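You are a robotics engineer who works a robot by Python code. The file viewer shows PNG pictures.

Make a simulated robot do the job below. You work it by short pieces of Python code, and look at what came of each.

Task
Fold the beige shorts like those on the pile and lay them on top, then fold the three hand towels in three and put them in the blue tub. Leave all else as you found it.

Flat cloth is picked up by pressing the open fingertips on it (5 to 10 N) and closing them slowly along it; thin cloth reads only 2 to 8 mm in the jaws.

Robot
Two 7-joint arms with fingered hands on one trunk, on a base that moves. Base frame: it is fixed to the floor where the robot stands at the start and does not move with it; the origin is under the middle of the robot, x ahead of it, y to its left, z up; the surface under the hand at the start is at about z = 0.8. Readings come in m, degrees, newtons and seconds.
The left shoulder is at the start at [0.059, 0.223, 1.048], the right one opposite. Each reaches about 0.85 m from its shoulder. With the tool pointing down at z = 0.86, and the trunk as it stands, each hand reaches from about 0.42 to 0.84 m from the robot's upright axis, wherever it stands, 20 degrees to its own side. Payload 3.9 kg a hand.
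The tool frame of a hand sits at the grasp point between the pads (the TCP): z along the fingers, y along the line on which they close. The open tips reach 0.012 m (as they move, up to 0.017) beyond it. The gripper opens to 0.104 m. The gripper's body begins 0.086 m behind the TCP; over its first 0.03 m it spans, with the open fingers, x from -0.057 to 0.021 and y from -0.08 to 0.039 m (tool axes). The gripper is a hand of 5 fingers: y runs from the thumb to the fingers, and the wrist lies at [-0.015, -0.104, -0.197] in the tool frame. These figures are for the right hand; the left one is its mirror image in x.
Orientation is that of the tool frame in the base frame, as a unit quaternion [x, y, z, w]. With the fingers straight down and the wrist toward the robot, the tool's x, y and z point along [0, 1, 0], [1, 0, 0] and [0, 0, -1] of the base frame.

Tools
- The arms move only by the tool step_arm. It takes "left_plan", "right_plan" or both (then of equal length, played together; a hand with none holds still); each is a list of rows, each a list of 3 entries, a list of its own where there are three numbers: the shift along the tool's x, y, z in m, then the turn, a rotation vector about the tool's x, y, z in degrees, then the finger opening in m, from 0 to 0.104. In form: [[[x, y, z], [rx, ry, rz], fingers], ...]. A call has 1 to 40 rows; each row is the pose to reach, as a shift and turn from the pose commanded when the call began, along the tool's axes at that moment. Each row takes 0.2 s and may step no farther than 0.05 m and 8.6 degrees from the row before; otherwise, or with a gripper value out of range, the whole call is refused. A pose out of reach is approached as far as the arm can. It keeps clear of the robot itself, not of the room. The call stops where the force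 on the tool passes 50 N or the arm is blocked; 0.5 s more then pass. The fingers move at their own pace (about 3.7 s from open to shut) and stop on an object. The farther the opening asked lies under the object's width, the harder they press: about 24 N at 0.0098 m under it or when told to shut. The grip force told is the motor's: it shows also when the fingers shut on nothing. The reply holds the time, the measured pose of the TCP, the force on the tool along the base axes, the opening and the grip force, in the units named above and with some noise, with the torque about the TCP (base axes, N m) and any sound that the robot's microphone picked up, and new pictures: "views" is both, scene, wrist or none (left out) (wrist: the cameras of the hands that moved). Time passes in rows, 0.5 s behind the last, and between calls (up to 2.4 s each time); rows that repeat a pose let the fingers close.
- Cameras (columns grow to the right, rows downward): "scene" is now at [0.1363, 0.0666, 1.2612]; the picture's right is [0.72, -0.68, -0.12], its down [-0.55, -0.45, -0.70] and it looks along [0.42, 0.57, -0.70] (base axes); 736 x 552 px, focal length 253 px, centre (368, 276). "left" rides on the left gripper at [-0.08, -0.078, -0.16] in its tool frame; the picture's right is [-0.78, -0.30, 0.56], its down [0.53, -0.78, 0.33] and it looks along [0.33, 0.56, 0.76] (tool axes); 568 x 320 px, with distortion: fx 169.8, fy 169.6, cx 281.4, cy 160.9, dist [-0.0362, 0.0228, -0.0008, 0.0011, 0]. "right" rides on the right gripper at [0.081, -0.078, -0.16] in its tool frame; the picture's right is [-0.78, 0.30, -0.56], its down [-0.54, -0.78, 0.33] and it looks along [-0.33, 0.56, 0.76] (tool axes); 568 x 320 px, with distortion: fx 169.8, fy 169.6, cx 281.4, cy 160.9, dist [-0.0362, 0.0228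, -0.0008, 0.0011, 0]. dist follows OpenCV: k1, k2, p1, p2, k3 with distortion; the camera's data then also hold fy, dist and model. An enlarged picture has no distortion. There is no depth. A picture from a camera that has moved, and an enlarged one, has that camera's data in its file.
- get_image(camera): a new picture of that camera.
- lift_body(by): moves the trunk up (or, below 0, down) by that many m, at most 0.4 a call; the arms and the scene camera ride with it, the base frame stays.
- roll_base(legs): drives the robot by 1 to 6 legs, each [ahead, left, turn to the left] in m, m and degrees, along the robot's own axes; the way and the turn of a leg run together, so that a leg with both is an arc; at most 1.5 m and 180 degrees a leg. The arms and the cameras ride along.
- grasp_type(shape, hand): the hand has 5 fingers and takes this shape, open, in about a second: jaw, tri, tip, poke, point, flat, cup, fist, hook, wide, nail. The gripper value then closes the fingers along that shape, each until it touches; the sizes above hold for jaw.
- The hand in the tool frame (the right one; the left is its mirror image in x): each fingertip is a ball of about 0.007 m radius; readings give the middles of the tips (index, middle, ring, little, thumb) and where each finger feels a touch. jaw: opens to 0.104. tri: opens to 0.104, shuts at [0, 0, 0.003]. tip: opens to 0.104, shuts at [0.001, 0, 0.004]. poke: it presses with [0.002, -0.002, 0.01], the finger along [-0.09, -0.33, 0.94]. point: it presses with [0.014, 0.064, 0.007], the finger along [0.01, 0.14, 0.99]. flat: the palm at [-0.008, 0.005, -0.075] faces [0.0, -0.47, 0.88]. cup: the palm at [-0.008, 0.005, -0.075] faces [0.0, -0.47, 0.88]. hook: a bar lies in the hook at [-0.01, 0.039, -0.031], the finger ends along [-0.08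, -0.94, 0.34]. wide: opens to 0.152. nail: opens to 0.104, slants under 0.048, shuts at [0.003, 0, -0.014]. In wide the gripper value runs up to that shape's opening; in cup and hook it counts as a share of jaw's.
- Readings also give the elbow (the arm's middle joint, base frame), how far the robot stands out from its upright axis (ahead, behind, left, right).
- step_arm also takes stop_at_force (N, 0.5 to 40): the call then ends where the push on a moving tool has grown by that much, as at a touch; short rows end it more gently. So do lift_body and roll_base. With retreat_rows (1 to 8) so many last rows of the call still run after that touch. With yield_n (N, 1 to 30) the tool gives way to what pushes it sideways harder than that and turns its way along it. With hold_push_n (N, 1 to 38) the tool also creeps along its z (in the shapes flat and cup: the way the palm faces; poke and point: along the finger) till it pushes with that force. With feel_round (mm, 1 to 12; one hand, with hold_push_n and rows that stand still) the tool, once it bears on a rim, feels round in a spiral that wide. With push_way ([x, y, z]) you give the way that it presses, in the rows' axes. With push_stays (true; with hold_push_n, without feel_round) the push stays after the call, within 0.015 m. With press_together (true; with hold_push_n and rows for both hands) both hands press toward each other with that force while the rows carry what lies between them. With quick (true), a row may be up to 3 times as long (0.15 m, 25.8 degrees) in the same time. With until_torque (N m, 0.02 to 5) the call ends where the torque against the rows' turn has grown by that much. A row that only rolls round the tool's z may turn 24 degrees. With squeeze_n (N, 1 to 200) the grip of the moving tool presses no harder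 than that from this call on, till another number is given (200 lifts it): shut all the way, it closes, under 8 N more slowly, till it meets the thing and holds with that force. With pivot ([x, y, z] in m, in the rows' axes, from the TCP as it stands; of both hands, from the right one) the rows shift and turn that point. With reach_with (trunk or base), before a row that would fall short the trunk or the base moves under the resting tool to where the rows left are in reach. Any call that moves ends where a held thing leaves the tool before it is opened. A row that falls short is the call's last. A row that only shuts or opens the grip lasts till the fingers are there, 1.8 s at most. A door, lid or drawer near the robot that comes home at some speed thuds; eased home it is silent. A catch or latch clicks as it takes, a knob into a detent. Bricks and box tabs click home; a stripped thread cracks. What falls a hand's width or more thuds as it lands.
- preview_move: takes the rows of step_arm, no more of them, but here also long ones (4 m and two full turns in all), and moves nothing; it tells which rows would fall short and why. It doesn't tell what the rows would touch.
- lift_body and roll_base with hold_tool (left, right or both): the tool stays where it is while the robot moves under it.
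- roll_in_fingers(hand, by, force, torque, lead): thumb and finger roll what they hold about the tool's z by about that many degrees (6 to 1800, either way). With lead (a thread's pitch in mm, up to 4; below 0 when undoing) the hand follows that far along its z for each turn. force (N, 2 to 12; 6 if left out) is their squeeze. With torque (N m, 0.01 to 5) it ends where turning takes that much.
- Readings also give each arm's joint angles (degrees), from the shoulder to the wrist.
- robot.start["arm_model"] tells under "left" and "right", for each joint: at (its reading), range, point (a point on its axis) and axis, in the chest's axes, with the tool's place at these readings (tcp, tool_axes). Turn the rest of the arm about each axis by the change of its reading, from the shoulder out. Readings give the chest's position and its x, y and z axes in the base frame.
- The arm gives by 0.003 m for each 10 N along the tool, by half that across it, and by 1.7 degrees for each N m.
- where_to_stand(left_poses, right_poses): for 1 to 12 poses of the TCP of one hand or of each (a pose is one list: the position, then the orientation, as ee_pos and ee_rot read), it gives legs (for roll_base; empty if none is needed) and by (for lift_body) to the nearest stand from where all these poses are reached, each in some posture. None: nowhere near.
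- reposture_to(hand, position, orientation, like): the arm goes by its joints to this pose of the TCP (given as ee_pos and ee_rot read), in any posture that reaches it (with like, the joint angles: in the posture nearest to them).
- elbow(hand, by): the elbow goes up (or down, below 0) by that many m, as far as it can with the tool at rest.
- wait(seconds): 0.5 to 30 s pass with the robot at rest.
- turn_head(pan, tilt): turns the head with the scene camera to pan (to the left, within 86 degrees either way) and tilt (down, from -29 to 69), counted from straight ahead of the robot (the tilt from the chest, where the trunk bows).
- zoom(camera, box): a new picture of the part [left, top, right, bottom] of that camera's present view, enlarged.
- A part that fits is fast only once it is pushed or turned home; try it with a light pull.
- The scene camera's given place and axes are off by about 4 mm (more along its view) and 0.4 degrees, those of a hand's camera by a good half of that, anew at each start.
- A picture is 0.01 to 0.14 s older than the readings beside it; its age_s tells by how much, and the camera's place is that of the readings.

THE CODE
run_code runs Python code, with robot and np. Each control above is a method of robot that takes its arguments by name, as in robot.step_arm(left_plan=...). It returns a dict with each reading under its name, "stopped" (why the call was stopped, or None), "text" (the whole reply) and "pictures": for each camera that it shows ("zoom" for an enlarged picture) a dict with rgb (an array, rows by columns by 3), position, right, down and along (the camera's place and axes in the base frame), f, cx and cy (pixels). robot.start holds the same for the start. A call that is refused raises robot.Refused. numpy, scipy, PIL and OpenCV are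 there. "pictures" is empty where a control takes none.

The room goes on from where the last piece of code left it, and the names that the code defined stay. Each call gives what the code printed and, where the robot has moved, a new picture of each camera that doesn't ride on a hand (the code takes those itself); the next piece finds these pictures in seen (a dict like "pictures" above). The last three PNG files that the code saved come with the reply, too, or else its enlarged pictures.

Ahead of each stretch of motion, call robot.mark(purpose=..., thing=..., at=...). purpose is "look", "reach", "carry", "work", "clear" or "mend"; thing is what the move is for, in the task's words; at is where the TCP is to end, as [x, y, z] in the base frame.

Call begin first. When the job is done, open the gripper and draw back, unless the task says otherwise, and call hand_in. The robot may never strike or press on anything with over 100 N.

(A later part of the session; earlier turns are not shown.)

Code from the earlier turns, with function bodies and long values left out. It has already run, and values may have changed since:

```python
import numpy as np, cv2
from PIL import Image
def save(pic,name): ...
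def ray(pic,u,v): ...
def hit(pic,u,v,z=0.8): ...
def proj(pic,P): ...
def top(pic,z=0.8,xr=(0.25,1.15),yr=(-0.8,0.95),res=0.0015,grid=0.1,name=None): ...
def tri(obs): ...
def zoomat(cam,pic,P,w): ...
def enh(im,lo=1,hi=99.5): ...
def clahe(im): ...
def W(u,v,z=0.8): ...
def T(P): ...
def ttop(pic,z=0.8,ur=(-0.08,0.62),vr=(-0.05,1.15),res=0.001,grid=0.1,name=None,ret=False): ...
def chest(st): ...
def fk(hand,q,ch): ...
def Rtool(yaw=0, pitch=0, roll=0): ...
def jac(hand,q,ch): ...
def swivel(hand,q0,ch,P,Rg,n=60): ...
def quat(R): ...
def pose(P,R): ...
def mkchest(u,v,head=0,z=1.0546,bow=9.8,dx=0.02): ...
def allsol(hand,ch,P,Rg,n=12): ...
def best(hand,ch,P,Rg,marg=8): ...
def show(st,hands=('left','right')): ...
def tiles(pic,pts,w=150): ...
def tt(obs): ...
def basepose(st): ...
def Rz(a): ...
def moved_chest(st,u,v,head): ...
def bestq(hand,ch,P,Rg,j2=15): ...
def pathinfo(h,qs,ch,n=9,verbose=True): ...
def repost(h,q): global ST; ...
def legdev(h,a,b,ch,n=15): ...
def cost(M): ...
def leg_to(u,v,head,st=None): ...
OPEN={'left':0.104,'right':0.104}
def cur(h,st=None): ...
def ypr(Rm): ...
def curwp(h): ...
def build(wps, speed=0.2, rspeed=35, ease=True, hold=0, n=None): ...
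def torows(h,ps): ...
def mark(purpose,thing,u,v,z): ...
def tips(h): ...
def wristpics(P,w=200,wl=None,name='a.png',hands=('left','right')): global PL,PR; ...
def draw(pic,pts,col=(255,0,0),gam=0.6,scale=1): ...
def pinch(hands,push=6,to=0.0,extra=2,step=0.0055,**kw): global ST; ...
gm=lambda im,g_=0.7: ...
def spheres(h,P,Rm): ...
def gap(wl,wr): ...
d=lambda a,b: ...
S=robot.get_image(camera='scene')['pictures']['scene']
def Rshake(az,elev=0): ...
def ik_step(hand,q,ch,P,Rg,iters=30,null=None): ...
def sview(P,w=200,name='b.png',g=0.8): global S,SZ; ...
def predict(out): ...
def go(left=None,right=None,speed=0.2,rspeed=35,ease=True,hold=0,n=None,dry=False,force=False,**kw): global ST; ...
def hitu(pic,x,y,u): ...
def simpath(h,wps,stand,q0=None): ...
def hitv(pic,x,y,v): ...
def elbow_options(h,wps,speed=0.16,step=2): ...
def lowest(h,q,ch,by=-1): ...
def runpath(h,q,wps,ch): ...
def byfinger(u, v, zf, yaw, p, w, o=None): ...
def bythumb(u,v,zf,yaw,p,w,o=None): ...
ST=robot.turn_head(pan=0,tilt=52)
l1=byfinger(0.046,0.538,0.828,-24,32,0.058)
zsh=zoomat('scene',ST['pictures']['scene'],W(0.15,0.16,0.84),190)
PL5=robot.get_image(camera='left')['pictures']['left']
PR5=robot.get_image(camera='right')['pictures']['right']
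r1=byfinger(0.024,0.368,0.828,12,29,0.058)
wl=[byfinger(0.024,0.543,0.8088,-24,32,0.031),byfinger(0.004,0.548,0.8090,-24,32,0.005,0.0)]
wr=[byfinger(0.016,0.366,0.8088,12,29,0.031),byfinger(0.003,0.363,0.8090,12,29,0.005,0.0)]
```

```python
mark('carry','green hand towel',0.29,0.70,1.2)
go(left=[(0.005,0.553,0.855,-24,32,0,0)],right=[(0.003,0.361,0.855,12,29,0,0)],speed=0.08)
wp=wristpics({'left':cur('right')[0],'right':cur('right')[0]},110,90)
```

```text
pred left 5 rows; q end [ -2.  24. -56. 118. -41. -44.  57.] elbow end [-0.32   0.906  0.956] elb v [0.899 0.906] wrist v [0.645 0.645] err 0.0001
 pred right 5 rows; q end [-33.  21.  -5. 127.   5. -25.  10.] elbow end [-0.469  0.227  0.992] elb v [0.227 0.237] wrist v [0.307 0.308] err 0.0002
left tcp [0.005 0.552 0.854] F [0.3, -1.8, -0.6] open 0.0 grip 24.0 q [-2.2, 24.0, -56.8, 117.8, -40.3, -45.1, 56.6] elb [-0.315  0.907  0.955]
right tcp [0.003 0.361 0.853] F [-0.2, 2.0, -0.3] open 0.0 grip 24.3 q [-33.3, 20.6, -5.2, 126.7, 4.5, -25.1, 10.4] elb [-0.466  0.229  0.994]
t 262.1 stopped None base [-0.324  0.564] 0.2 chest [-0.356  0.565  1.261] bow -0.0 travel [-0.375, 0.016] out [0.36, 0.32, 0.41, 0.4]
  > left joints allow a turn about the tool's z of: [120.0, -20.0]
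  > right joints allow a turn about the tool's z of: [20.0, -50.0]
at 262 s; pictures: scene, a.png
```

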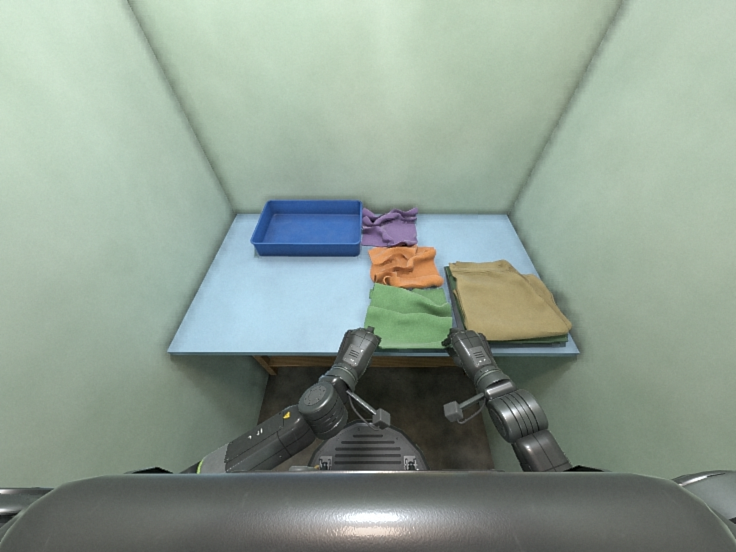

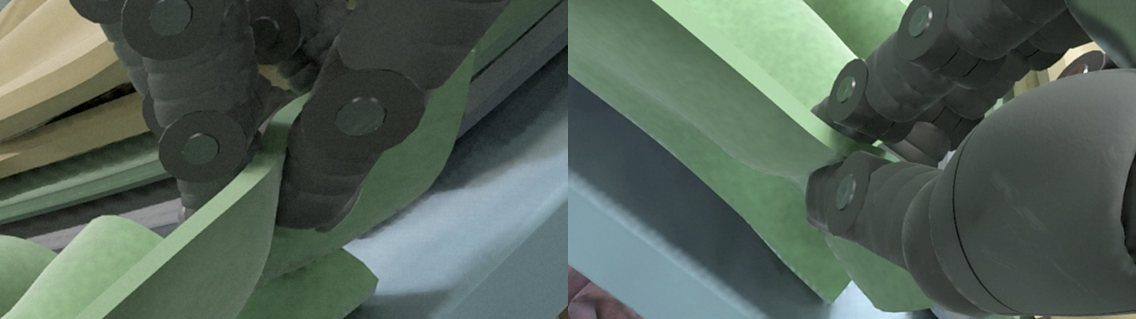

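```python
P=[(0.06,0.457,0.97,36),(0.15,0.47,1.13,46),(0.21,0.56,1.23,52),(0.27,0.705,1.235,52)]
hw=0.0945
wl=[(u,v+hw,z,-22,p,0,0) for u,v,z,p in P]; wr=[(u-0.002,v-hw,z,16,p,0,0) for u,v,z,p in P]
print([gap(a,b) for a,b in zip(wl,wr)])
go(left=wl,right=wr,speed=0.18)
sview((0.27,0.7,1.03),260)
```

```text
[np.float64(0.073), np.float64(0.081), np.float64(0.085), np.float64(0.085)]
 pred left 19 rows; q end [ 45.  51. -26. 108.  44. -35.  21.] elbow end [-0.152  1.034  1.125] elb v [0.878 1.034] wrist v [0.64  0.896] err 0.0002
  WALL/TABLE RISK
 pred right 19 rows; q end [ 46.  -5. -32. 103. -11. -61.  26.] elbow end [-0.069  0.38   1.049] elb v [0.173 0.38 ] wrist v [0.293 0.535] err 0.0002
Traceback (most recent call last):
  File "code108", line 6, in <module>
    go(left=wl,right=wr,speed=0.18)
    ~~^^^^^^^^^^^^^^^^^^^^^^^^^^^^^
  File "code49", line 21, in go
    if not (okk and safe) and not force: raise RuntimeError('NOT MOVED')
                                         ^^^^^^^^^^^^^^^^^^^^^^^^^^^^^^^
RuntimeError: NOT MOVED
at 262 s; pictures: scene
```

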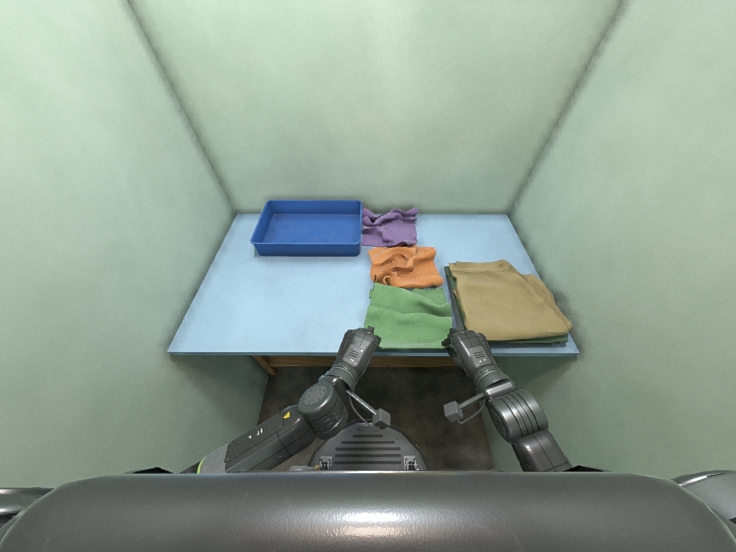

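```python
P=[(0.06,0.457,0.97,36),(0.15,0.47,1.13,46),(0.20,0.52,1.22,52)]
go(left=[(u,v+hw,z,-22,p,0,0) for u,v,z,p in P],right=[(u-0.002,v-hw,z,14,p,0,0) for u,v,z,p in P],speed=0.18)
ST=robot.elbow(hand='left',by=-0.06); show(ST,('left',))
VC=0.705
go(left=[(0.27,VC+hw,1.225,-14,52,0,0)],right=[(0.268,VC-hw,1.225,22,52,0,0)],speed=0.16)
sview((0.27,0.7,1.03),260)
```

```text
pred left 14 rows; q end [ 43.  24. -35. 125.   8. -61.  36.] elbow end [-0.096  0.91   1.053] elb v [0.879 0.91 ] wrist v [0.64  0.711] err 0.0003
 pred right 14 rows; q end [ 32.  18. -15. 130.  11. -66.  18.] elbow end [-0.134  0.245  1.006] elb v [0.19  0.245] wrist v [0.299 0.358] err 0.0002
left tcp [0.199 0.616 1.22 ] F [0.0, -1.0, -0.7] open 0.0 grip 24.3 q [43.1, 23.6, -34.2, 125.9, 8.0, -62.5, 35.3] elb [-0.094  0.909  1.049]
right tcp [0.197 0.425 1.22 ] F [0.1, 1.0, -0.7] open 0.0 grip 24.1 q [32.0, 19.4, -14.4, 130.5, 12.2, -66.0, 19.1] elb [-0.133  0.239  1.007]
t 266.2 stopped None base [-0.324  0.564] 0.2 chest [-0.353  0.566  1.26 ] bow 0.2 travel [-0.375, 0.016] out [0.55, 0.32, 0.42, 0.39]
  > left joints allow a turn about the tool's z of: [310.0, -70.0]
  > right joints allow a turn about the tool's z of: [50.0, -290.0]
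left tcp [0.199 0.614 1.22 ] F [-0.5, -0.6, -0.6] open 0.0 grip 24.0 q [32.4, 2.7, -17.7, 125.8, 9.3, -65.6, 7.8] elb [-0.123  0.799  0.996]
t 267.5 stopped None base [-0.324  0.564] 0.2 chest [-0.353  0.565  1.262] bow 0.1 travel [-0.375, 0.016] out [0.55, 0.31, 0.29, 0.39]
 pred left 8 rows; q end [ 35.  21.   0. 113.  31. -57.  -0.] elbow end [-0.121  0.901  1.024] elb v [0.806 0.901] wrist v [0.723 0.867] err 0.0002
 pred right 8 rows; q end [ 45.  -2. -31. 104.  -2. -57.  21.] elbow end [-0.071  0.363  1.042] elb v [0.248 0.363] wrist v [0.367 0.514] err 0.0002
left tcp [0.269 0.802 1.224] F [-0.6, -0.4, -0.4] open 0.0 grip 24.3 q [35.6, 27.0, -5.1, 113.5, 29.8, -53.8, 8.5] elb [-0.128  0.936  1.035]
right tcp [0.268 0.612 1.226] F [0.3, 0.8, -0.4] open 0.0 grip 24.3 q [55.8, 11.6, -46.6, 104.4, -0.9, -57.3, 43.3] elb [-0.038  0.291  1.09 ]
t 270.7 stopped None base [-0.324  0.564] 0.2 chest [-0.352  0.567  1.261] bow 0.2 travel [-0.375, 0.016] out [0.62, 0.31, 0.44, 0.34]
  > left joints allow a turn about the tool's z of: [210.0, -90.0]
  > right joints allow a turn about the tool's z of: [60.0, -60.0]
at 271 s; pictures: scene, b.png
```

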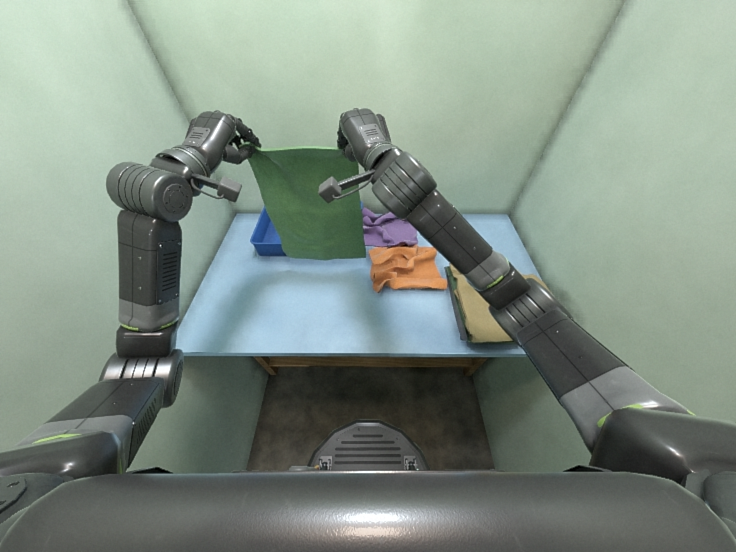

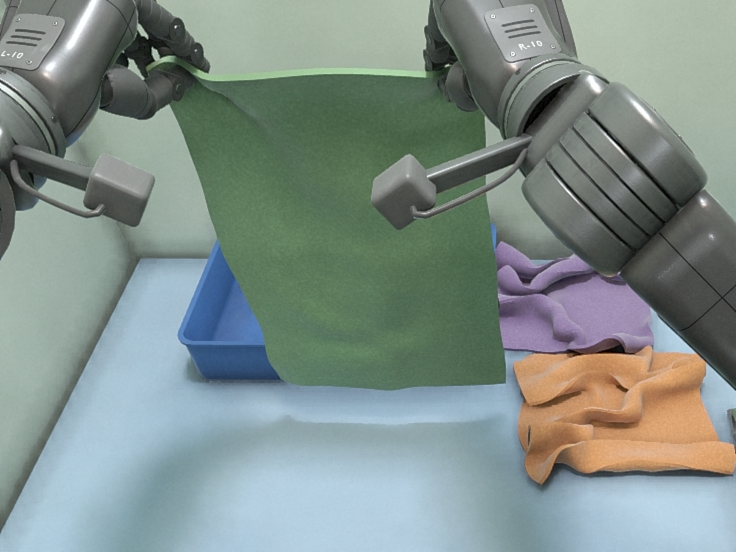

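```python
for u in (0.27,0.285,0.30):
    print(u,[hitu(SZ,*uv,u) for uv in [(505,383),(390,389),(283,380),(330,70),(485,115),(172,105)]])
```

```text
0.27 [array([0.27 , 0.574, 0.882]), array([0.27 , 0.701, 0.872]), array([0.27 , 0.815, 0.887]), array([0.27 , 0.698, 1.218]), array([0.27 , 0.587, 1.185]), array([0.27 , 0.822, 1.192])]
0.285 [array([0.285, 0.574, 0.866]), array([0.285, 0.704, 0.855]), array([0.285, 0.822, 0.87 ]), array([0.285, 0.702, 1.211]), array([0.285, 0.588, 1.177]), array([0.285, 0.829, 1.184])]
0.3 [array([0.3  , 0.574, 0.849]), array([0.3  , 0.708, 0.839]), array([0.3  , 0.829, 0.854]), array([0.3  , 0.705, 1.204]), array([0.3  , 0.588, 1.169]), array([0.3  , 0.836, 1.177])]
at 271 s; pictures: none, as the robot has not moved
```

```python
def both(P,vc,hw,yl,yr,o=0,du=0.0):
    return dict(left=[(p[0]+du,vc+hw,p[1],yl,p[2],0,p[3] if len(p)>3 else o) for p in P],right=[(p[0]-du,vc-hw,p[1],yr,p[2],0,p[3] if len(p)>3 else o) for p in P])
mark('work','green hand towel',0.14,VC,0.825)
P=[(0.285,1.185,50),(0.25,1.14,46),(0.16,1.05,38),(0.07,0.96,28)]
go(**both(P,VC,hw,-14,22,du=0.001),speed=0.13)
sview((0.18,0.7,0.85),200)
ttop([S,SZ],z=0.805,ur=(-0.02,0.4),vr=(0.5,0.92),res=0.0006,grid=0.05,name='a.png')
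```

```text
pred left 16 rows; q end [-16.  29.   2. 134.  23. -48.   8.] elbow end [-0.375  0.95   0.983] elb v [0.932 0.951] wrist v [0.859 0.868] err 0.0001
 pred right 16 rows; q end [ 23.  18. -62. 123. -18. -71.  49.] elbow end [-0.182  0.26   0.971] elb v [0.26  0.291] wrist v [0.515 0.527] err 0.0001
left tcp [0.069 0.801 0.961] F [-0.2, -2.0, 0.0] open 0.0 grip 23.6 q [-16.4, 30.4, 1.3, 134.7, 23.1, -48.5, 8.9] elb [-0.375  0.955  0.985]
right tcp [0.067 0.61  0.961] F [-0.2, 2.4, -0.6] open 0.0 grip 24.3 q [22.8, 17.8, -62.1, 123.9, -17.5, -72.0, 49.0] elb [-0.183  0.259  0.972]
t 275.5 stopped None base [-0.324  0.564] 0.2 chest [-0.355  0.567  1.261] bow 0.1 travel [-0.375, 0.016] out [0.43, 0.32, 0.46, 0.38]
  > left joints allow a turn about the tool's z of: [280.0, -40.0]
  > right joints allow a turn about the tool's z of: [50.0, -300.0]
at 276 s; pictures: scene, b.png, a.png
```

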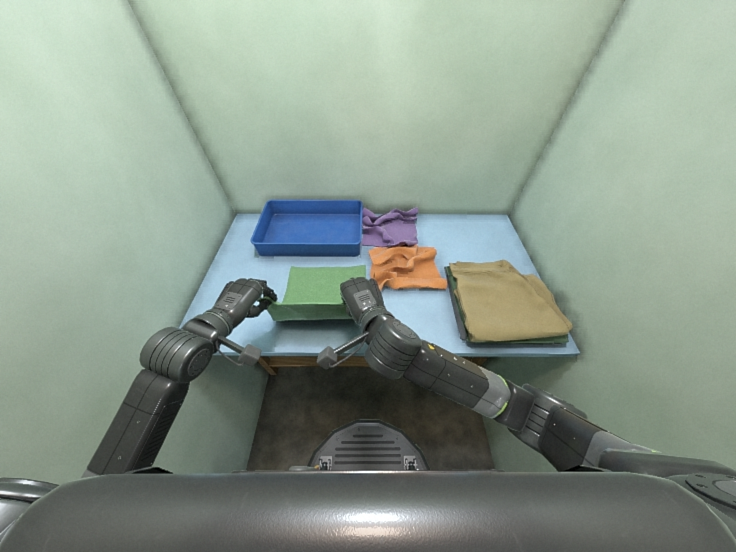

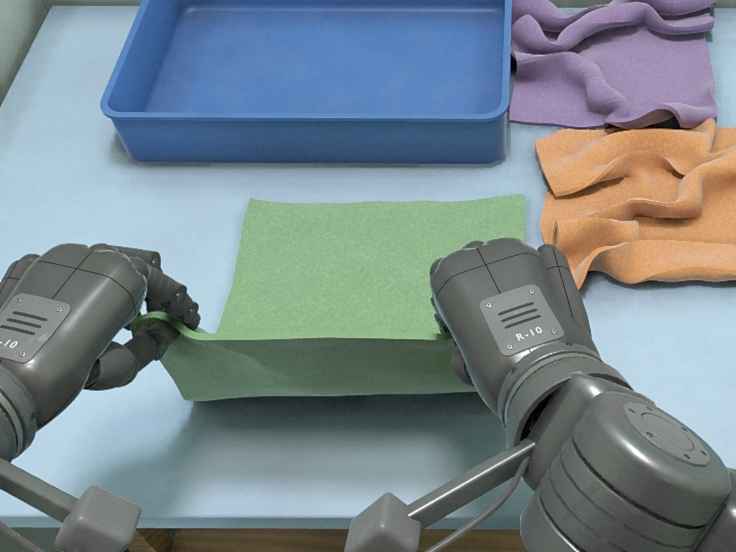

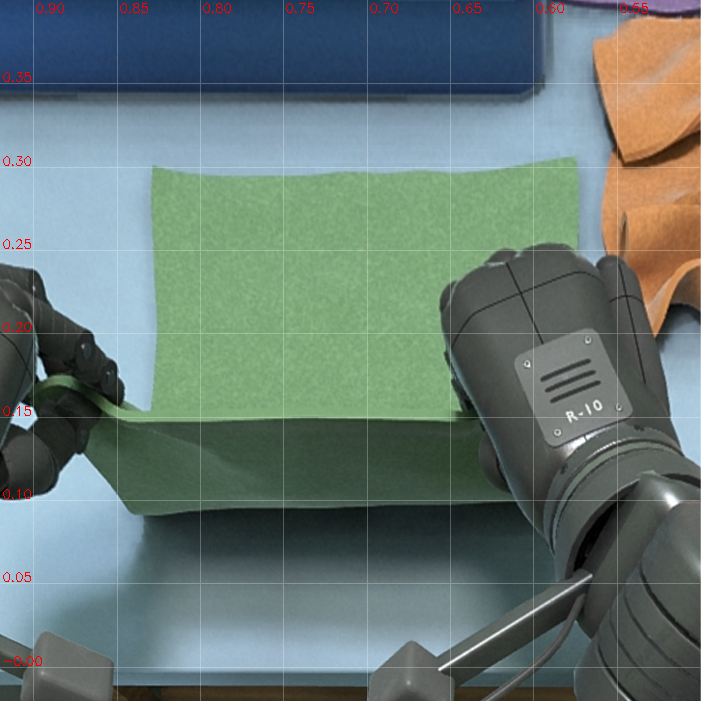

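```python
show(ST,('left','right'))
print(curwp('left'), curwp('right'))
```

```text
left tcp [0.069 0.801 0.961] F [-0.2, -2.0, 0.0] open 0.0 grip 23.6 q [-16.4, 30.4, 1.3, 134.7, 23.1, -48.5, 8.9] elb [-0.375  0.955  0.985]
right tcp [0.067 0.61  0.961] F [-0.2, 2.4, -0.6] open 0.0 grip 24.3 q [22.8, 17.8, -62.1, 123.9, -17.5, -72.0, 49.0] elb [-0.183  0.259  0.972]
t 275.5 stopped None base [-0.324  0.564] 0.2 chest [-0.355  0.567  1.261] bow 0.1 travel [-0.375, 0.016] out [0.43, 0.32, 0.46, 0.38]
  > left joints allow a turn about the tool's z of: [280.0, -40.0]
  > right joints allow a turn about the tool's z of: [50.0, -300.0]
[np.float64(0.0688400398639308), np.float64(0.8007680993343407), np.float64(0.9606), np.float64(-14.514621815334163), np.float64(27.989288268612565), np.float64(0.3101774172614221), 0.0] [np.float64(0.0665856314397226), np.float64(0.6100671878455466), np.float64(0.9614), np.float64(21.79498616425275), np.float64(27.737341590377003), np.float64(-0.022255761799564074), 0.0]
at 276 s; pictures: none, as the robot has not moved
```

```python
sview((0.2,0.68,0.84),260,'b.png')
PLx=robot.get_image(camera='left')['pictures']['left']; PRx=robot.get_image(camera='right')['pictures']['right']
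im=np.vstack([PLx['rgb'],PRx['rgb']]); im=cv2.resize(im,None,fx=1.6,fy=1.6,interpolation=cv2.INTER_CUBIC)
Image.fromarray(gm(im,0.8)).save('a.png')
Image.fromarray(gm(cv2.resize(S['rgb'],None,fx=1.4,fy=1.4,interpolation=cv2.INTER_CUBIC),0.8)).save('c.png')
```

```text
at 276 s; pictures: b.png, a.png, c.png
```

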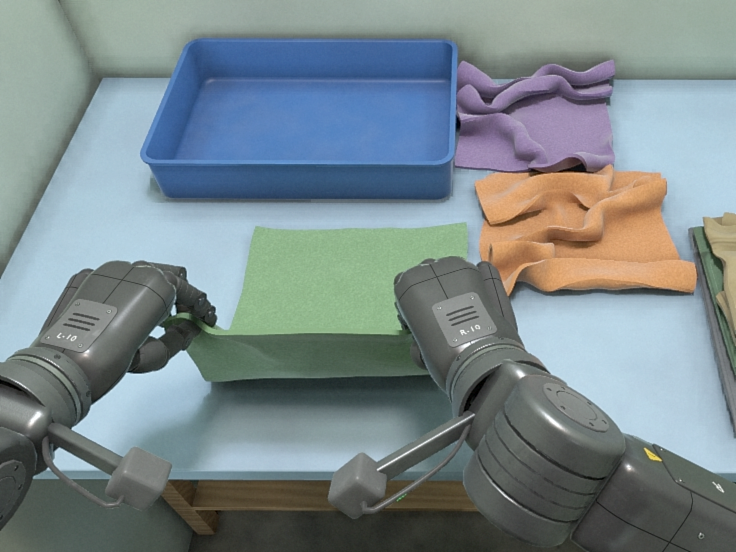

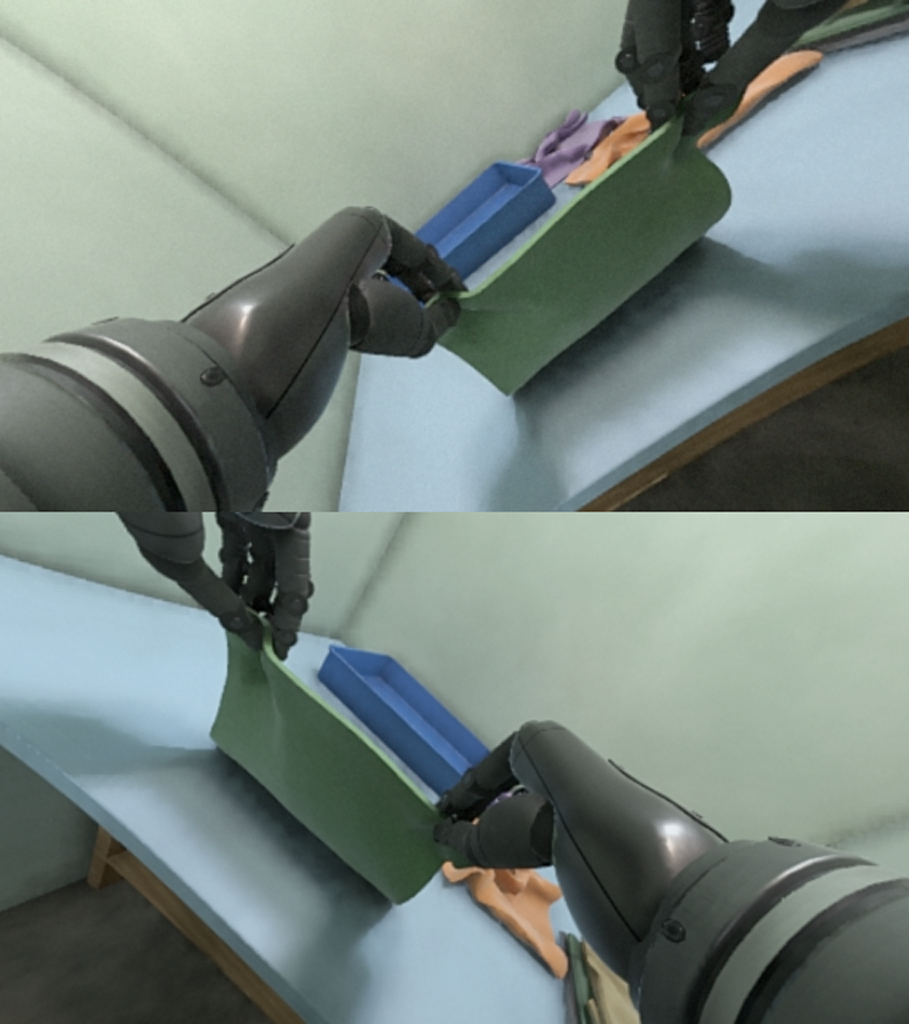

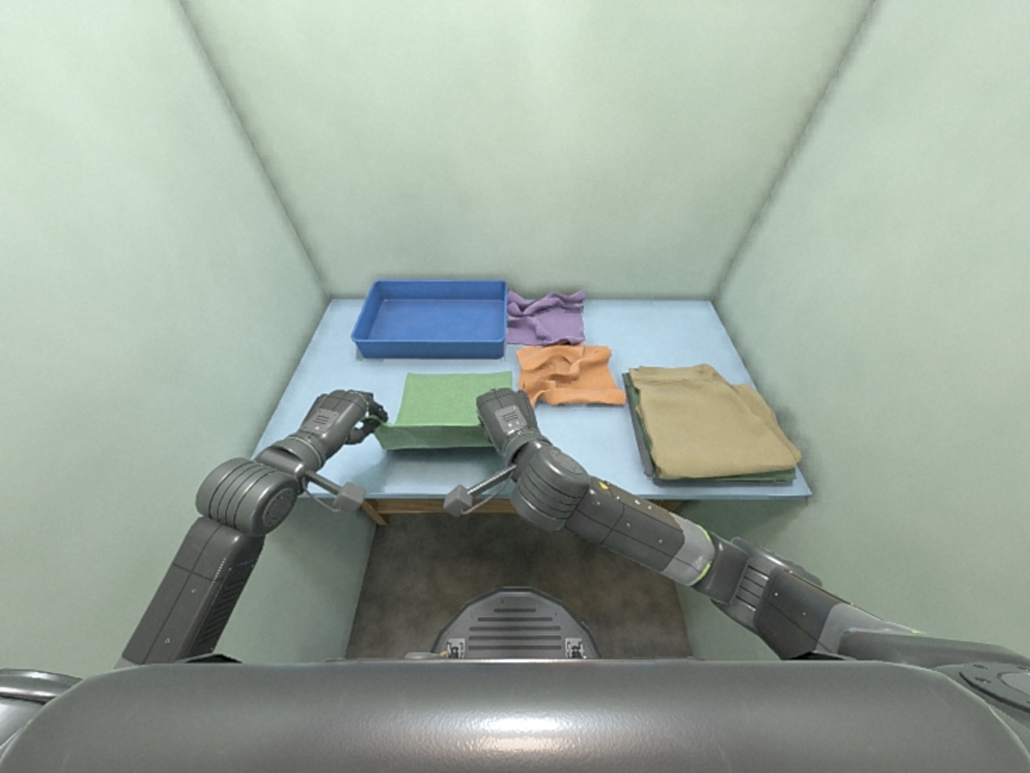

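```python
P=[(0.083,0.925,24),(0.108,0.875,16),(0.138,0.832,8)]
d=both(P,0.705,0.0938,-14,22)
print(gap(d['left'][-1],d['right'][-1]))
go(**d,speed=0.12,dry=True)
mark('work','green hand towel',0.138,0.8,0.832)
go(**d,speed=0.12)
sview((0.16,0.70,0.82),240,'b.png')
wz=wristpics(W(0.10,0.705,0.81),300)
```

```text
0.028
 pred left 8 rows; q end [  5.  26. -13. 105.  24. -57.   5.] elbow end [-0.273  0.93   0.969] elb v [0.93  0.953] wrist v [0.845 0.859] err 0.0002
 pred right 8 rows; q end [ 31.  12. -61.  92.   4. -63.  44.] elbow end [-0.138  0.292  0.99 ] elb v [0.26  0.292] wrist v [0.528 0.548] err 0.0002
dry True True
 pred left 8 rows; q end [  5.  26. -13. 105.  24. -57.   5.] elbow end [-0.273  0.93   0.969] elb v [0.93  0.953] wrist v [0.845 0.859] err 0.0002
 pred right 8 rows; q end [ 31.  12. -61.  92.   4. -63.  44.] elbow end [-0.138  0.292  0.99 ] elb v [0.26  0.292] wrist v [0.528 0.548] err 0.0002
left tcp [0.14  0.799 0.831] F [0.0, -1.3, 1.0] open 0.0 grip 24.0 q [4.5, 26.2, -12.8, 104.7, 23.7, -56.8, 5.0] elb [-0.272  0.93   0.968]
right tcp [0.141 0.612 0.831] F [0.0, 1.6, 0.5] open 0.0 grip 24.1 q [31.4, 12.1, -60.5, 92.0, 3.5, -62.0, 43.3] elb [-0.138  0.291  0.99 ]
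t 278.3 stopped None base [-0.324  0.564] 0.2 chest [-0.354  0.567  1.261] bow 0.1 travel [-0.375, 0.016] out [0.51, 0.32, 0.44, 0.34]
  > left joints allow a turn about the tool's z of: [200.0, -70.0]
  > right joints allow a turn about the tool's z of: [50.0, -150.0]
at 278 s; pictures: scene, b.png, a.png
```

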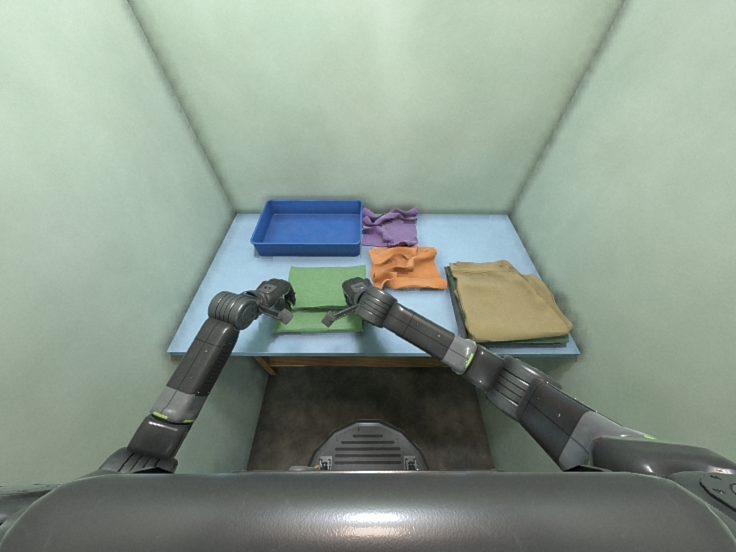

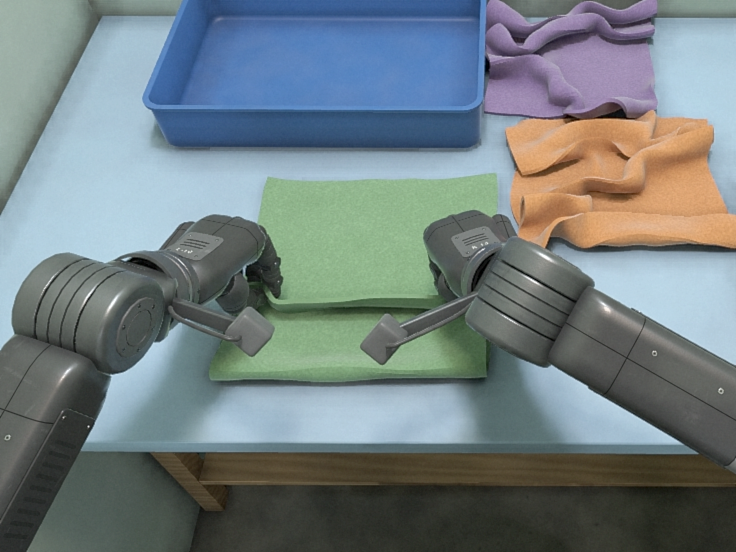

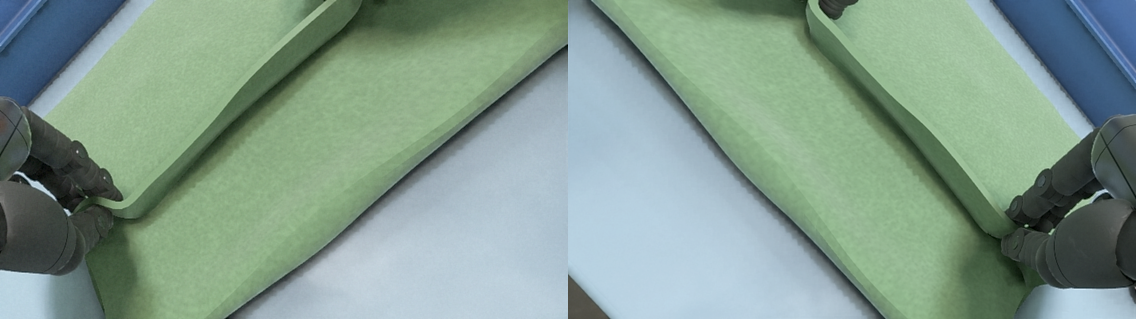

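```python
for nm,(x,y,z) in dict(farL=(267,177,0.804),farR=(497,174,0.804),foldL=(210,378,0.81),foldM=(350,384,0.81),foldR=(487,377,0.81),edgeM=(350,305,0.84)).items():
    print(nm,T(hit(SZ,x,y,z)))
ttop([SZ],0.81,(-0.02,0.4),(0.5,0.9),0.0006,0.05,'a.png');
```

```text
farL [0.301 0.83  0.804]
farR [0.305 0.574 0.804]
foldL [0.056 0.834 0.81 ]
foldM [0.05  0.706 0.81 ]
foldR [0.057 0.582 0.81 ]
edgeM [0.115 0.709 0.84 ]
at 278 s; pictures: a.png
```

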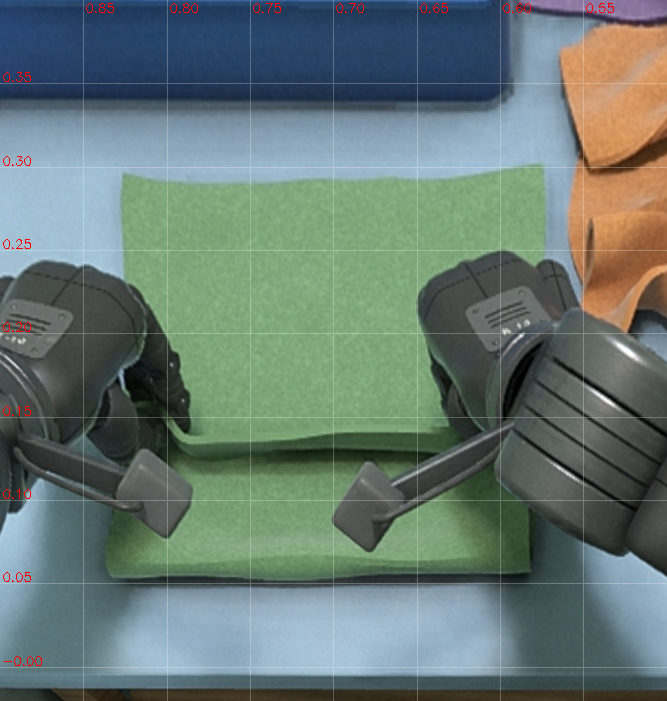

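```python
for yl,yr in [(-14,22),(-8,16),(-6,12),(-10,14),(-4,10)]:
    print(yl,yr,[gap((0.28,0.81,0.81,yl,p,0,0),(0.28,0.594,0.81,yr,p,0,0)) for p in (0,20,40)])
wl=byfinger(0.302,0.811,0.835,-8,0,0.036); wr=byfinger(0.305,0.595,0.835,16,0,0.036)
print(np.round(wl,3),np.round(wr,3))
L=[(0.158,0.796,0.834,-14,8,0,0.036),(0.185,0.80,0.868,-12,6,0,0.036),(0.245,0.81,0.868,-9,2,0,0.036),wl]
R=[(0.158,0.617,0.834,22,8,0,0.036),(0.185,0.61,0.868,20,6,0,0.036),(0.245,0.595,0.868,17,2,0,0.036),wr]
go(left=L,right=R,speed=0.14,dry=True)
simpath('left',L+[(0.255,0.815,0.81,-8,0,0),(0.18,0.815,0.88,-8,20,0),(0.10,0.815,0.835,-8,40,0)],(0,0,0,0)) if False else None
```

```text
-14 22 [np.float64(0.042), np.float64(0.075), np.float64(0.097)]
-8 16 [np.float64(0.021), np.float64(0.043), np.float64(0.058)]
-6 12 [np.float64(0.011), np.float64(0.027), np.float64(0.039)]
-10 14 [np.float64(0.02), np.float64(0.042), np.float64(0.058)]
-4 10 [np.float64(0.004), np.float64(0.017), np.float64(0.026)]
[ 0.276  0.815  0.839 -8.     0.     0.     0.036] [ 0.28   0.588  0.839 16.     0.     0.     0.036]
 pred left 14 rows; q end [ 34.  18. -18.  69.  24. -61.   1.] elbow end [-0.125  0.884  1.012] elb v [0.884 0.929] wrist v [0.841 0.845] err 0.0003
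 pred right 14 rows; q end [ 50.  -0. -54.  53.  21. -55.  30.] elbow end [-0.055  0.359  1.061] elb v [0.293 0.359] wrist v [0.545 0.554] err 0.0001
dry True True
at 278 s; pictures: scene
```

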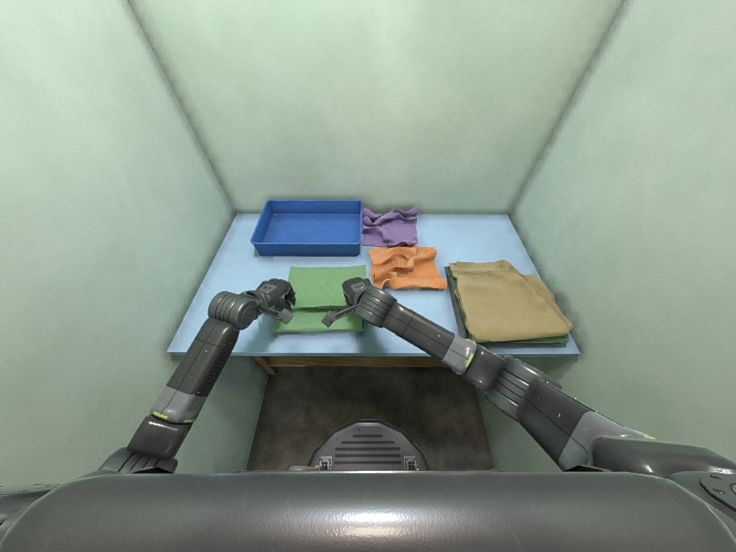

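```python
wl=byfinger(0.300,0.805,0.828,-10,0,0.036); wr=byfinger(0.303,0.607,0.828,16,0,0.036)
print(gap(wl,wr))
L=[(0.158,0.796,0.834,-14,8,0,0.036),(0.185,0.80,0.868,-13,6,0,0.036),(0.245,0.807,0.865,-11,2,0,0.036),wl]
R=[(0.158,0.617,0.834,22,8,0,0.036),(0.185,0.612,0.868,20,6,0,0.036),(0.245,0.603,0.865,17,2,0,0.036),wr]
mark('reach','green hand towel',*wl[:3])
go(left=L,right=R,speed=0.12)
sview((0.18,0.70,0.82),240,'b.png')
wz=wristpics({'left':W(0.28,0.80,0.81),'right':W(0.28,0.61,0.81)},170)
ttop([SZ],0.805,(-0.02,0.4),(0.5,0.9),0.0006,0.05,'c.png');
```

```text
0.018
 pred left 15 rows; q end [ 34.  18. -18.  69.  25. -60.  -1.] elbow end [-0.126  0.884  1.011] elb v [0.884 0.929] wrist v [0.842 0.845] err 0.0002
 pred right 15 rows; q end [ 50.  -2. -55.  50.  20. -54.  31.] elbow end [-0.055  0.371  1.061] elb v [0.293 0.371] wrist v [0.549 0.557] err 0.0003
left tcp [0.275 0.81  0.832] F [-0.4, 0.2, 0.1] open 0.0366 grip 0.0 q [33.3, 18.2, -18.4, 69.5, 24.9, -60.5, 0.1] elb [-0.127  0.885  1.01 ]
right tcp [0.278 0.6   0.832] F [0.5, 0.0, -0.1] open 0.0339 grip 0.2 q [50.9, -1.3, -56.4, 51.0, 21.1, -54.3, 32.1] elb [-0.053  0.366  1.064]
t 282.3 stopped None base [-0.324  0.564] 0.2 chest [-0.351  0.567  1.261] bow 0.2 travel [-0.375, 0.016] out [0.67, 0.31, 0.39, 0.28]
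  > left joints allow a turn about the tool's z of: [60.0, -100.0]
  > right joints allow a turn about the tool's z of: [50.0, -50.0]
at 282 s; pictures: scene, b.png, a.png, c.png
```

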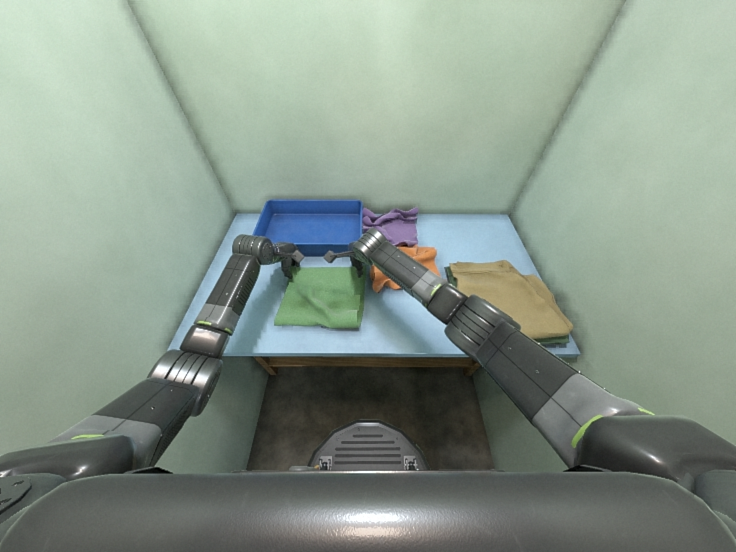

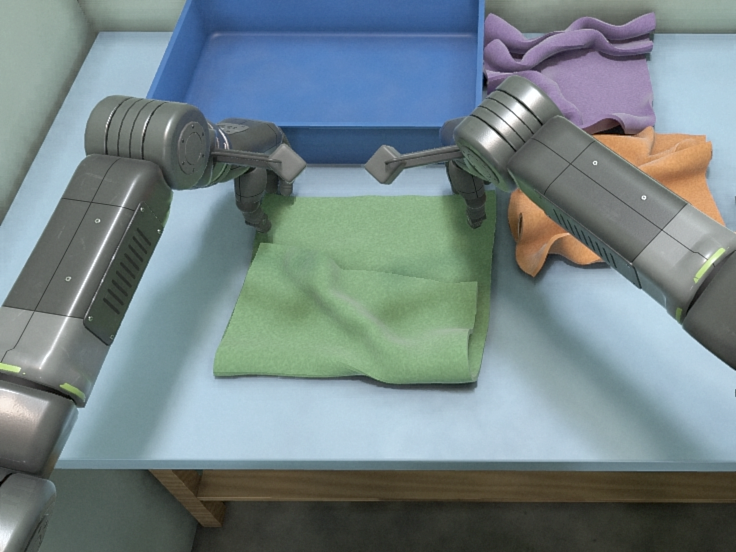

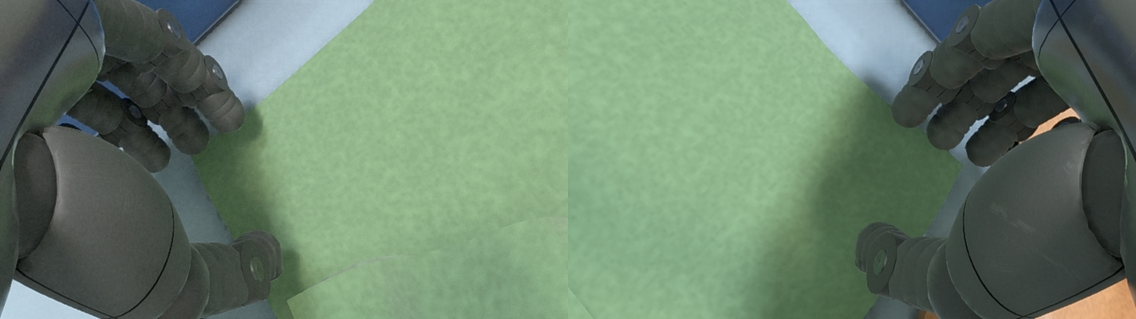

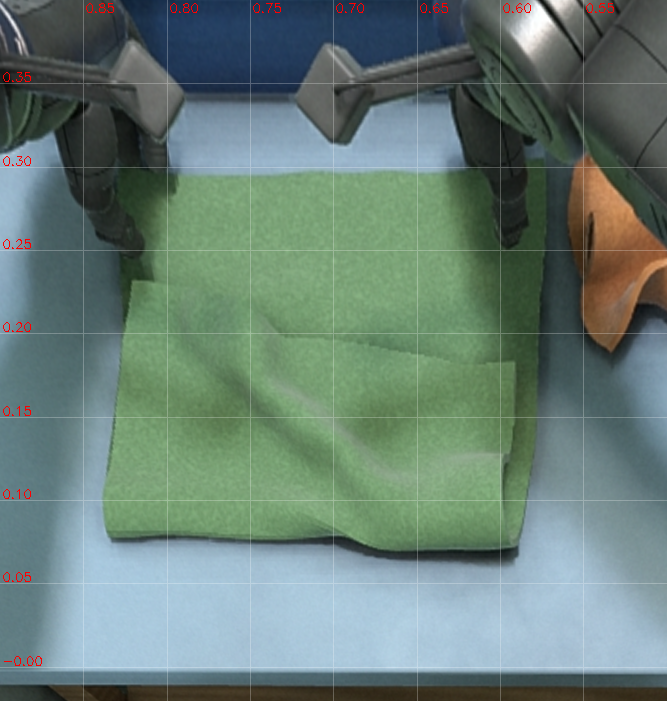

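```python
def pinch2(hands,push=6,share=1.0,to=0.0,extra=2,step=0.0055,**kw):
    # share=+1: the thumb stays put, -1: the fingers stay put, 0: symmetric
    global ST
    n=int(np.ceil((max(OPEN[h] for h in hands)-to)/step)); plans={}
    for h in hands:
        rows=[]
        for i in range(n+extra):
            o=float(max(to,OPEN[h]-(OPEN[h]-to)*(i+1)/n)); rows.append([[0,float(-share*(OPEN[h]-o)/2),0],[0,0,0],o])
        plans[h+'_plan']=rows
    if push: kw['hold_push_n']=push
    ST=robot.step_arm(**plans,**kw)
    for h in hands: OPEN[h]=to
    show(ST,hands)
wl=byfinger(0.301,0.805,0.803,-10,0,0.036); wr=byfinger(0.304,0.607,0.803,16,0,0.036)
mark('mend','green hand towel',*wl[:3])
go(left=[wl],right=[wr],speed=0.03,ease=False,stop_at_force=4)
print(tips('left'),tips('right'))
for k in ST:
    if 'touch' in k: print(k,ST[k])
```

```text
pred left 5 rows; q end [ 33.  17. -19.  65.  25. -56.  -2.] elbow end [-0.126  0.88   1.008] elb v [0.88  0.884] wrist v [0.842 0.842] err 0.0001
 pred right 5 rows; q end [ 50.  -3. -57.  45.  20. -49.  32.] elbow end [-0.055  0.377  1.061] elb v [0.37  0.377] wrist v [0.557 0.557] err 0.0001
left tcp [0.275 0.809 0.815] F [-0.2, 0.0, 2.4] open 0.0357 grip 0.1 q [33.2, 17.5, -18.7, 66.6, 24.7, -57.7, -0.7] elb [-0.127  0.881  1.008]
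right tcp [0.279 0.6   0.815] F [0.2, -0.2, 1.9] open 0.0354 grip 0.0 q [51.9, -1.4, -61.1, 47.3, 23.4, -50.0, 34.1] elb [-0.051  0.368  1.067]
t 283.9 stopped stopped in row 5 (left hand): the force on the tool changed by as much as was asked; the commanded pose now lies on the row's line, as far along as the tool got base [-0.324  0.564] 0.2 chest [-0.352  0.567  1.261] bow 0.2 travel [-0.375, 0.016] out [0.67, 0.31, 0.38, 0.28]
  > left joints allow a turn about the tool's z of: [60.0, -100.0]
  > right joints allow a turn about the tool's z of: [40.0, -40.0]
  > stopped in row 5 (left hand): the force on the tool changed by as much as was asked; the commanded pose now lies on the row's line, as far along as the tool got
[[0.299 0.799 0.812]
 [0.301 0.815 0.811]
 [0.306 0.832 0.816]
 [0.31  0.846 0.827]
 [0.25  0.813 0.812]] [[0.301 0.612 0.811]
 [0.307 0.597 0.81 ]
 [0.312 0.58  0.814]
 [0.318 0.567 0.826]
 [0.254 0.593 0.811]]
at 284 s; pictures: scene
```

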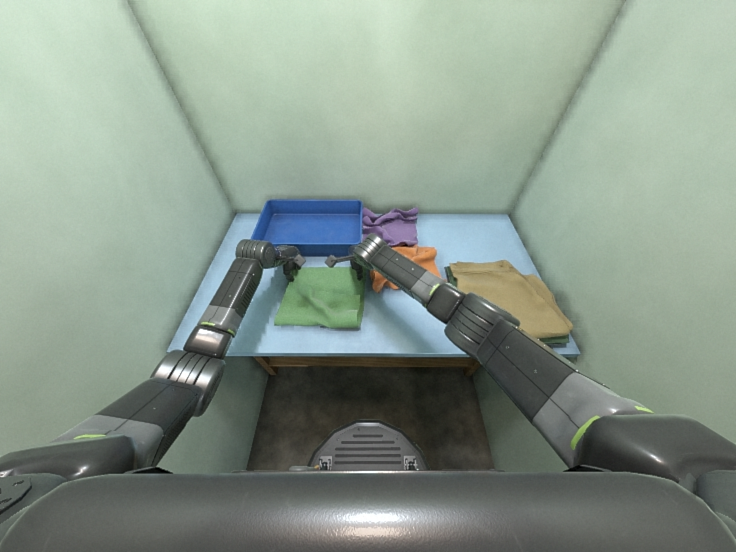

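```python
pinch2(('left','right'),push=6,share=0.7)
sview((0.22,0.70,0.82),200,'b.png')
wz=wristpics({h:cur(h)[0] for h in ('left','right')},120)
```

```text
left tcp [0.264 0.811 0.814] F [0.8, -0.8, 7.1] open 0.0072 grip 24.0 q [30.8, 18.4, -18.3, 69.7, 24.8, -57.9, -0.1] elb [-0.138  0.886  1.002]
right tcp [0.268 0.598 0.813] F [-0.4, 2.9, 7.4] open 0.0093 grip 24.3 q [50.1, 0.6, -61.2, 52.0, 21.9, -51.2, 35.8] elb [-0.057  0.357  1.058]
t 286.3 stopped None base [-0.324  0.564] 0.2 chest [-0.353  0.567  1.261] bow 0.1 travel [-0.375, 0.016] out [0.65, 0.32, 0.39, 0.29]
  > left joints allow a turn about the tool's z of: [60.0, -100.0]
  > right joints allow a turn about the tool's z of: [50.0, -50.0]
at 286 s; pictures: scene, b.png, a.png
```

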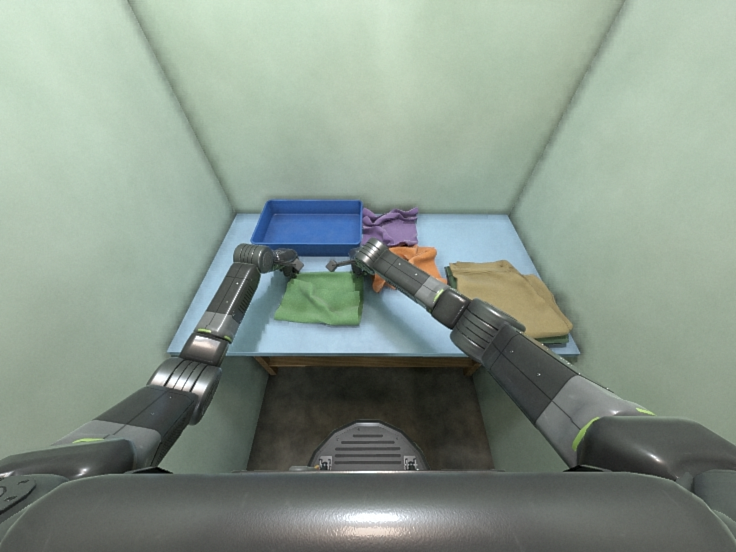

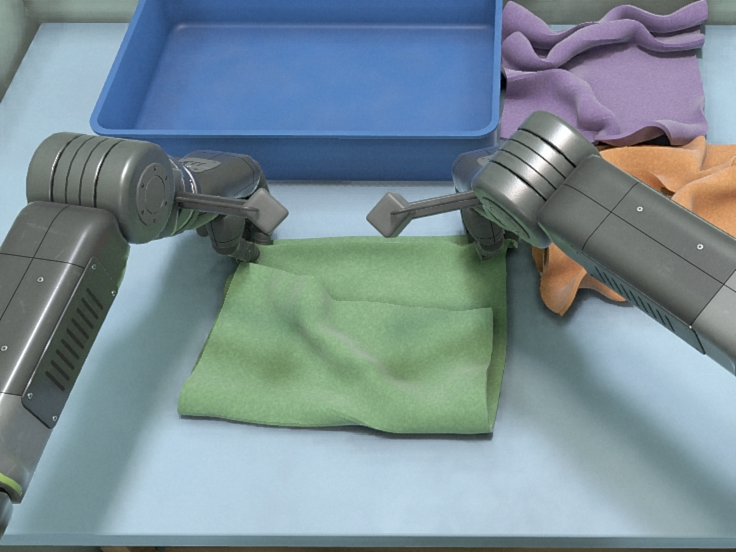

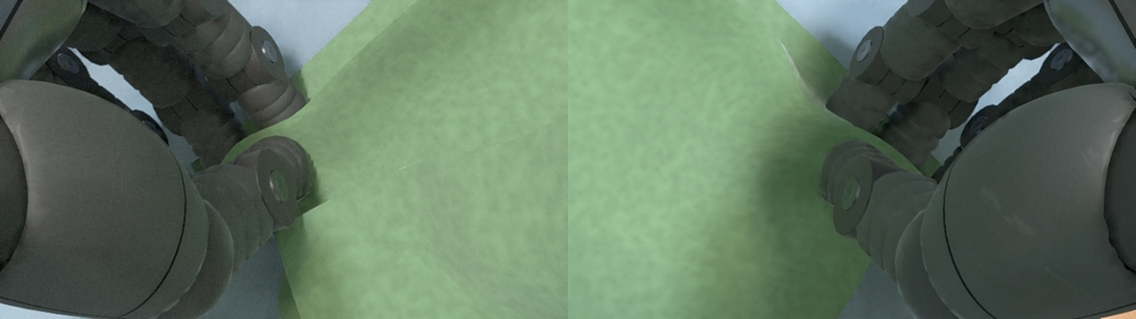

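```python
L=[(0.25,0.811,0.87,-10,8,0,0),(0.215,0.810,1.0,-10,26,0,0),(0.235,0.809,1.12,-10,42,0,0),(0.27,0.809,1.175,-10,48,0,0)]
R=[(0.254,0.599,0.87,16,8,0,0),(0.217,0.601,1.0,16,26,0,0),(0.236,0.601,1.12,16,42,0,0),(0.27,0.601,1.175,16,48,0,0)]
mark('mend','green hand towel',*L[-1][:3])
go(left=L,right=R,speed=0.18)
sview((0.25,0.70,1.0),330,'b.png')
PLx=robot.get_image(camera='left')['pictures']['left']; PRx=robot.get_image(camera='right')['pictures']['right']
im=np.vstack([PLx['rgb'],PRx['rgb']]); im=cv2.resize(im,None,fx=1.6,fy=1.6,interpolation=cv2.INTER_CUBIC)
Image.fromarray(gm(im,0.8)).save('a.png')
```

```text
pred left 13 rows; q end [ 31.  25.  -5. 113.  24. -54.   9.] elbow end [-0.146  0.925  1.016] elb v [0.892 0.934] wrist v [0.846 0.861] err 0.0002
 pred right 13 rows; q end [ 56.  14. -54. 103.  -7. -62.  53.] elbow end [-0.041  0.281  1.089] elb v [0.273 0.345] wrist v [0.527 0.552] err 0.0002
left tcp [0.272 0.808 1.171] F [-0.7, 0.6, -0.6] open 0.0012 grip 23.6 q [30.8, 25.1, -5.4, 112.7, 24.3, -53.8, 9.0] elb [-0.145  0.926  1.016]
right tcp [0.272 0.601 1.171] F [0.2, 0.0, -0.6] open 0.0057 grip 24.4 q [55.1, 13.4, -53.2, 103.1, -6.7, -62.6, 51.5] elb [-0.043  0.283  1.086]
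t 289.6 stopped None base [-0.324  0.564] 0.2 chest [-0.352  0.567  1.261] bow 0.2 travel [-0.375, 0.016] out [0.62, 0.31, 0.43, 0.35]
  > left joints allow a turn about the tool's z of: [210.0, -70.0]
  > right joints allow a turn about the tool's z of: [70.0, -70.0]
at 291 s; pictures: scene, b.png, a.png
```

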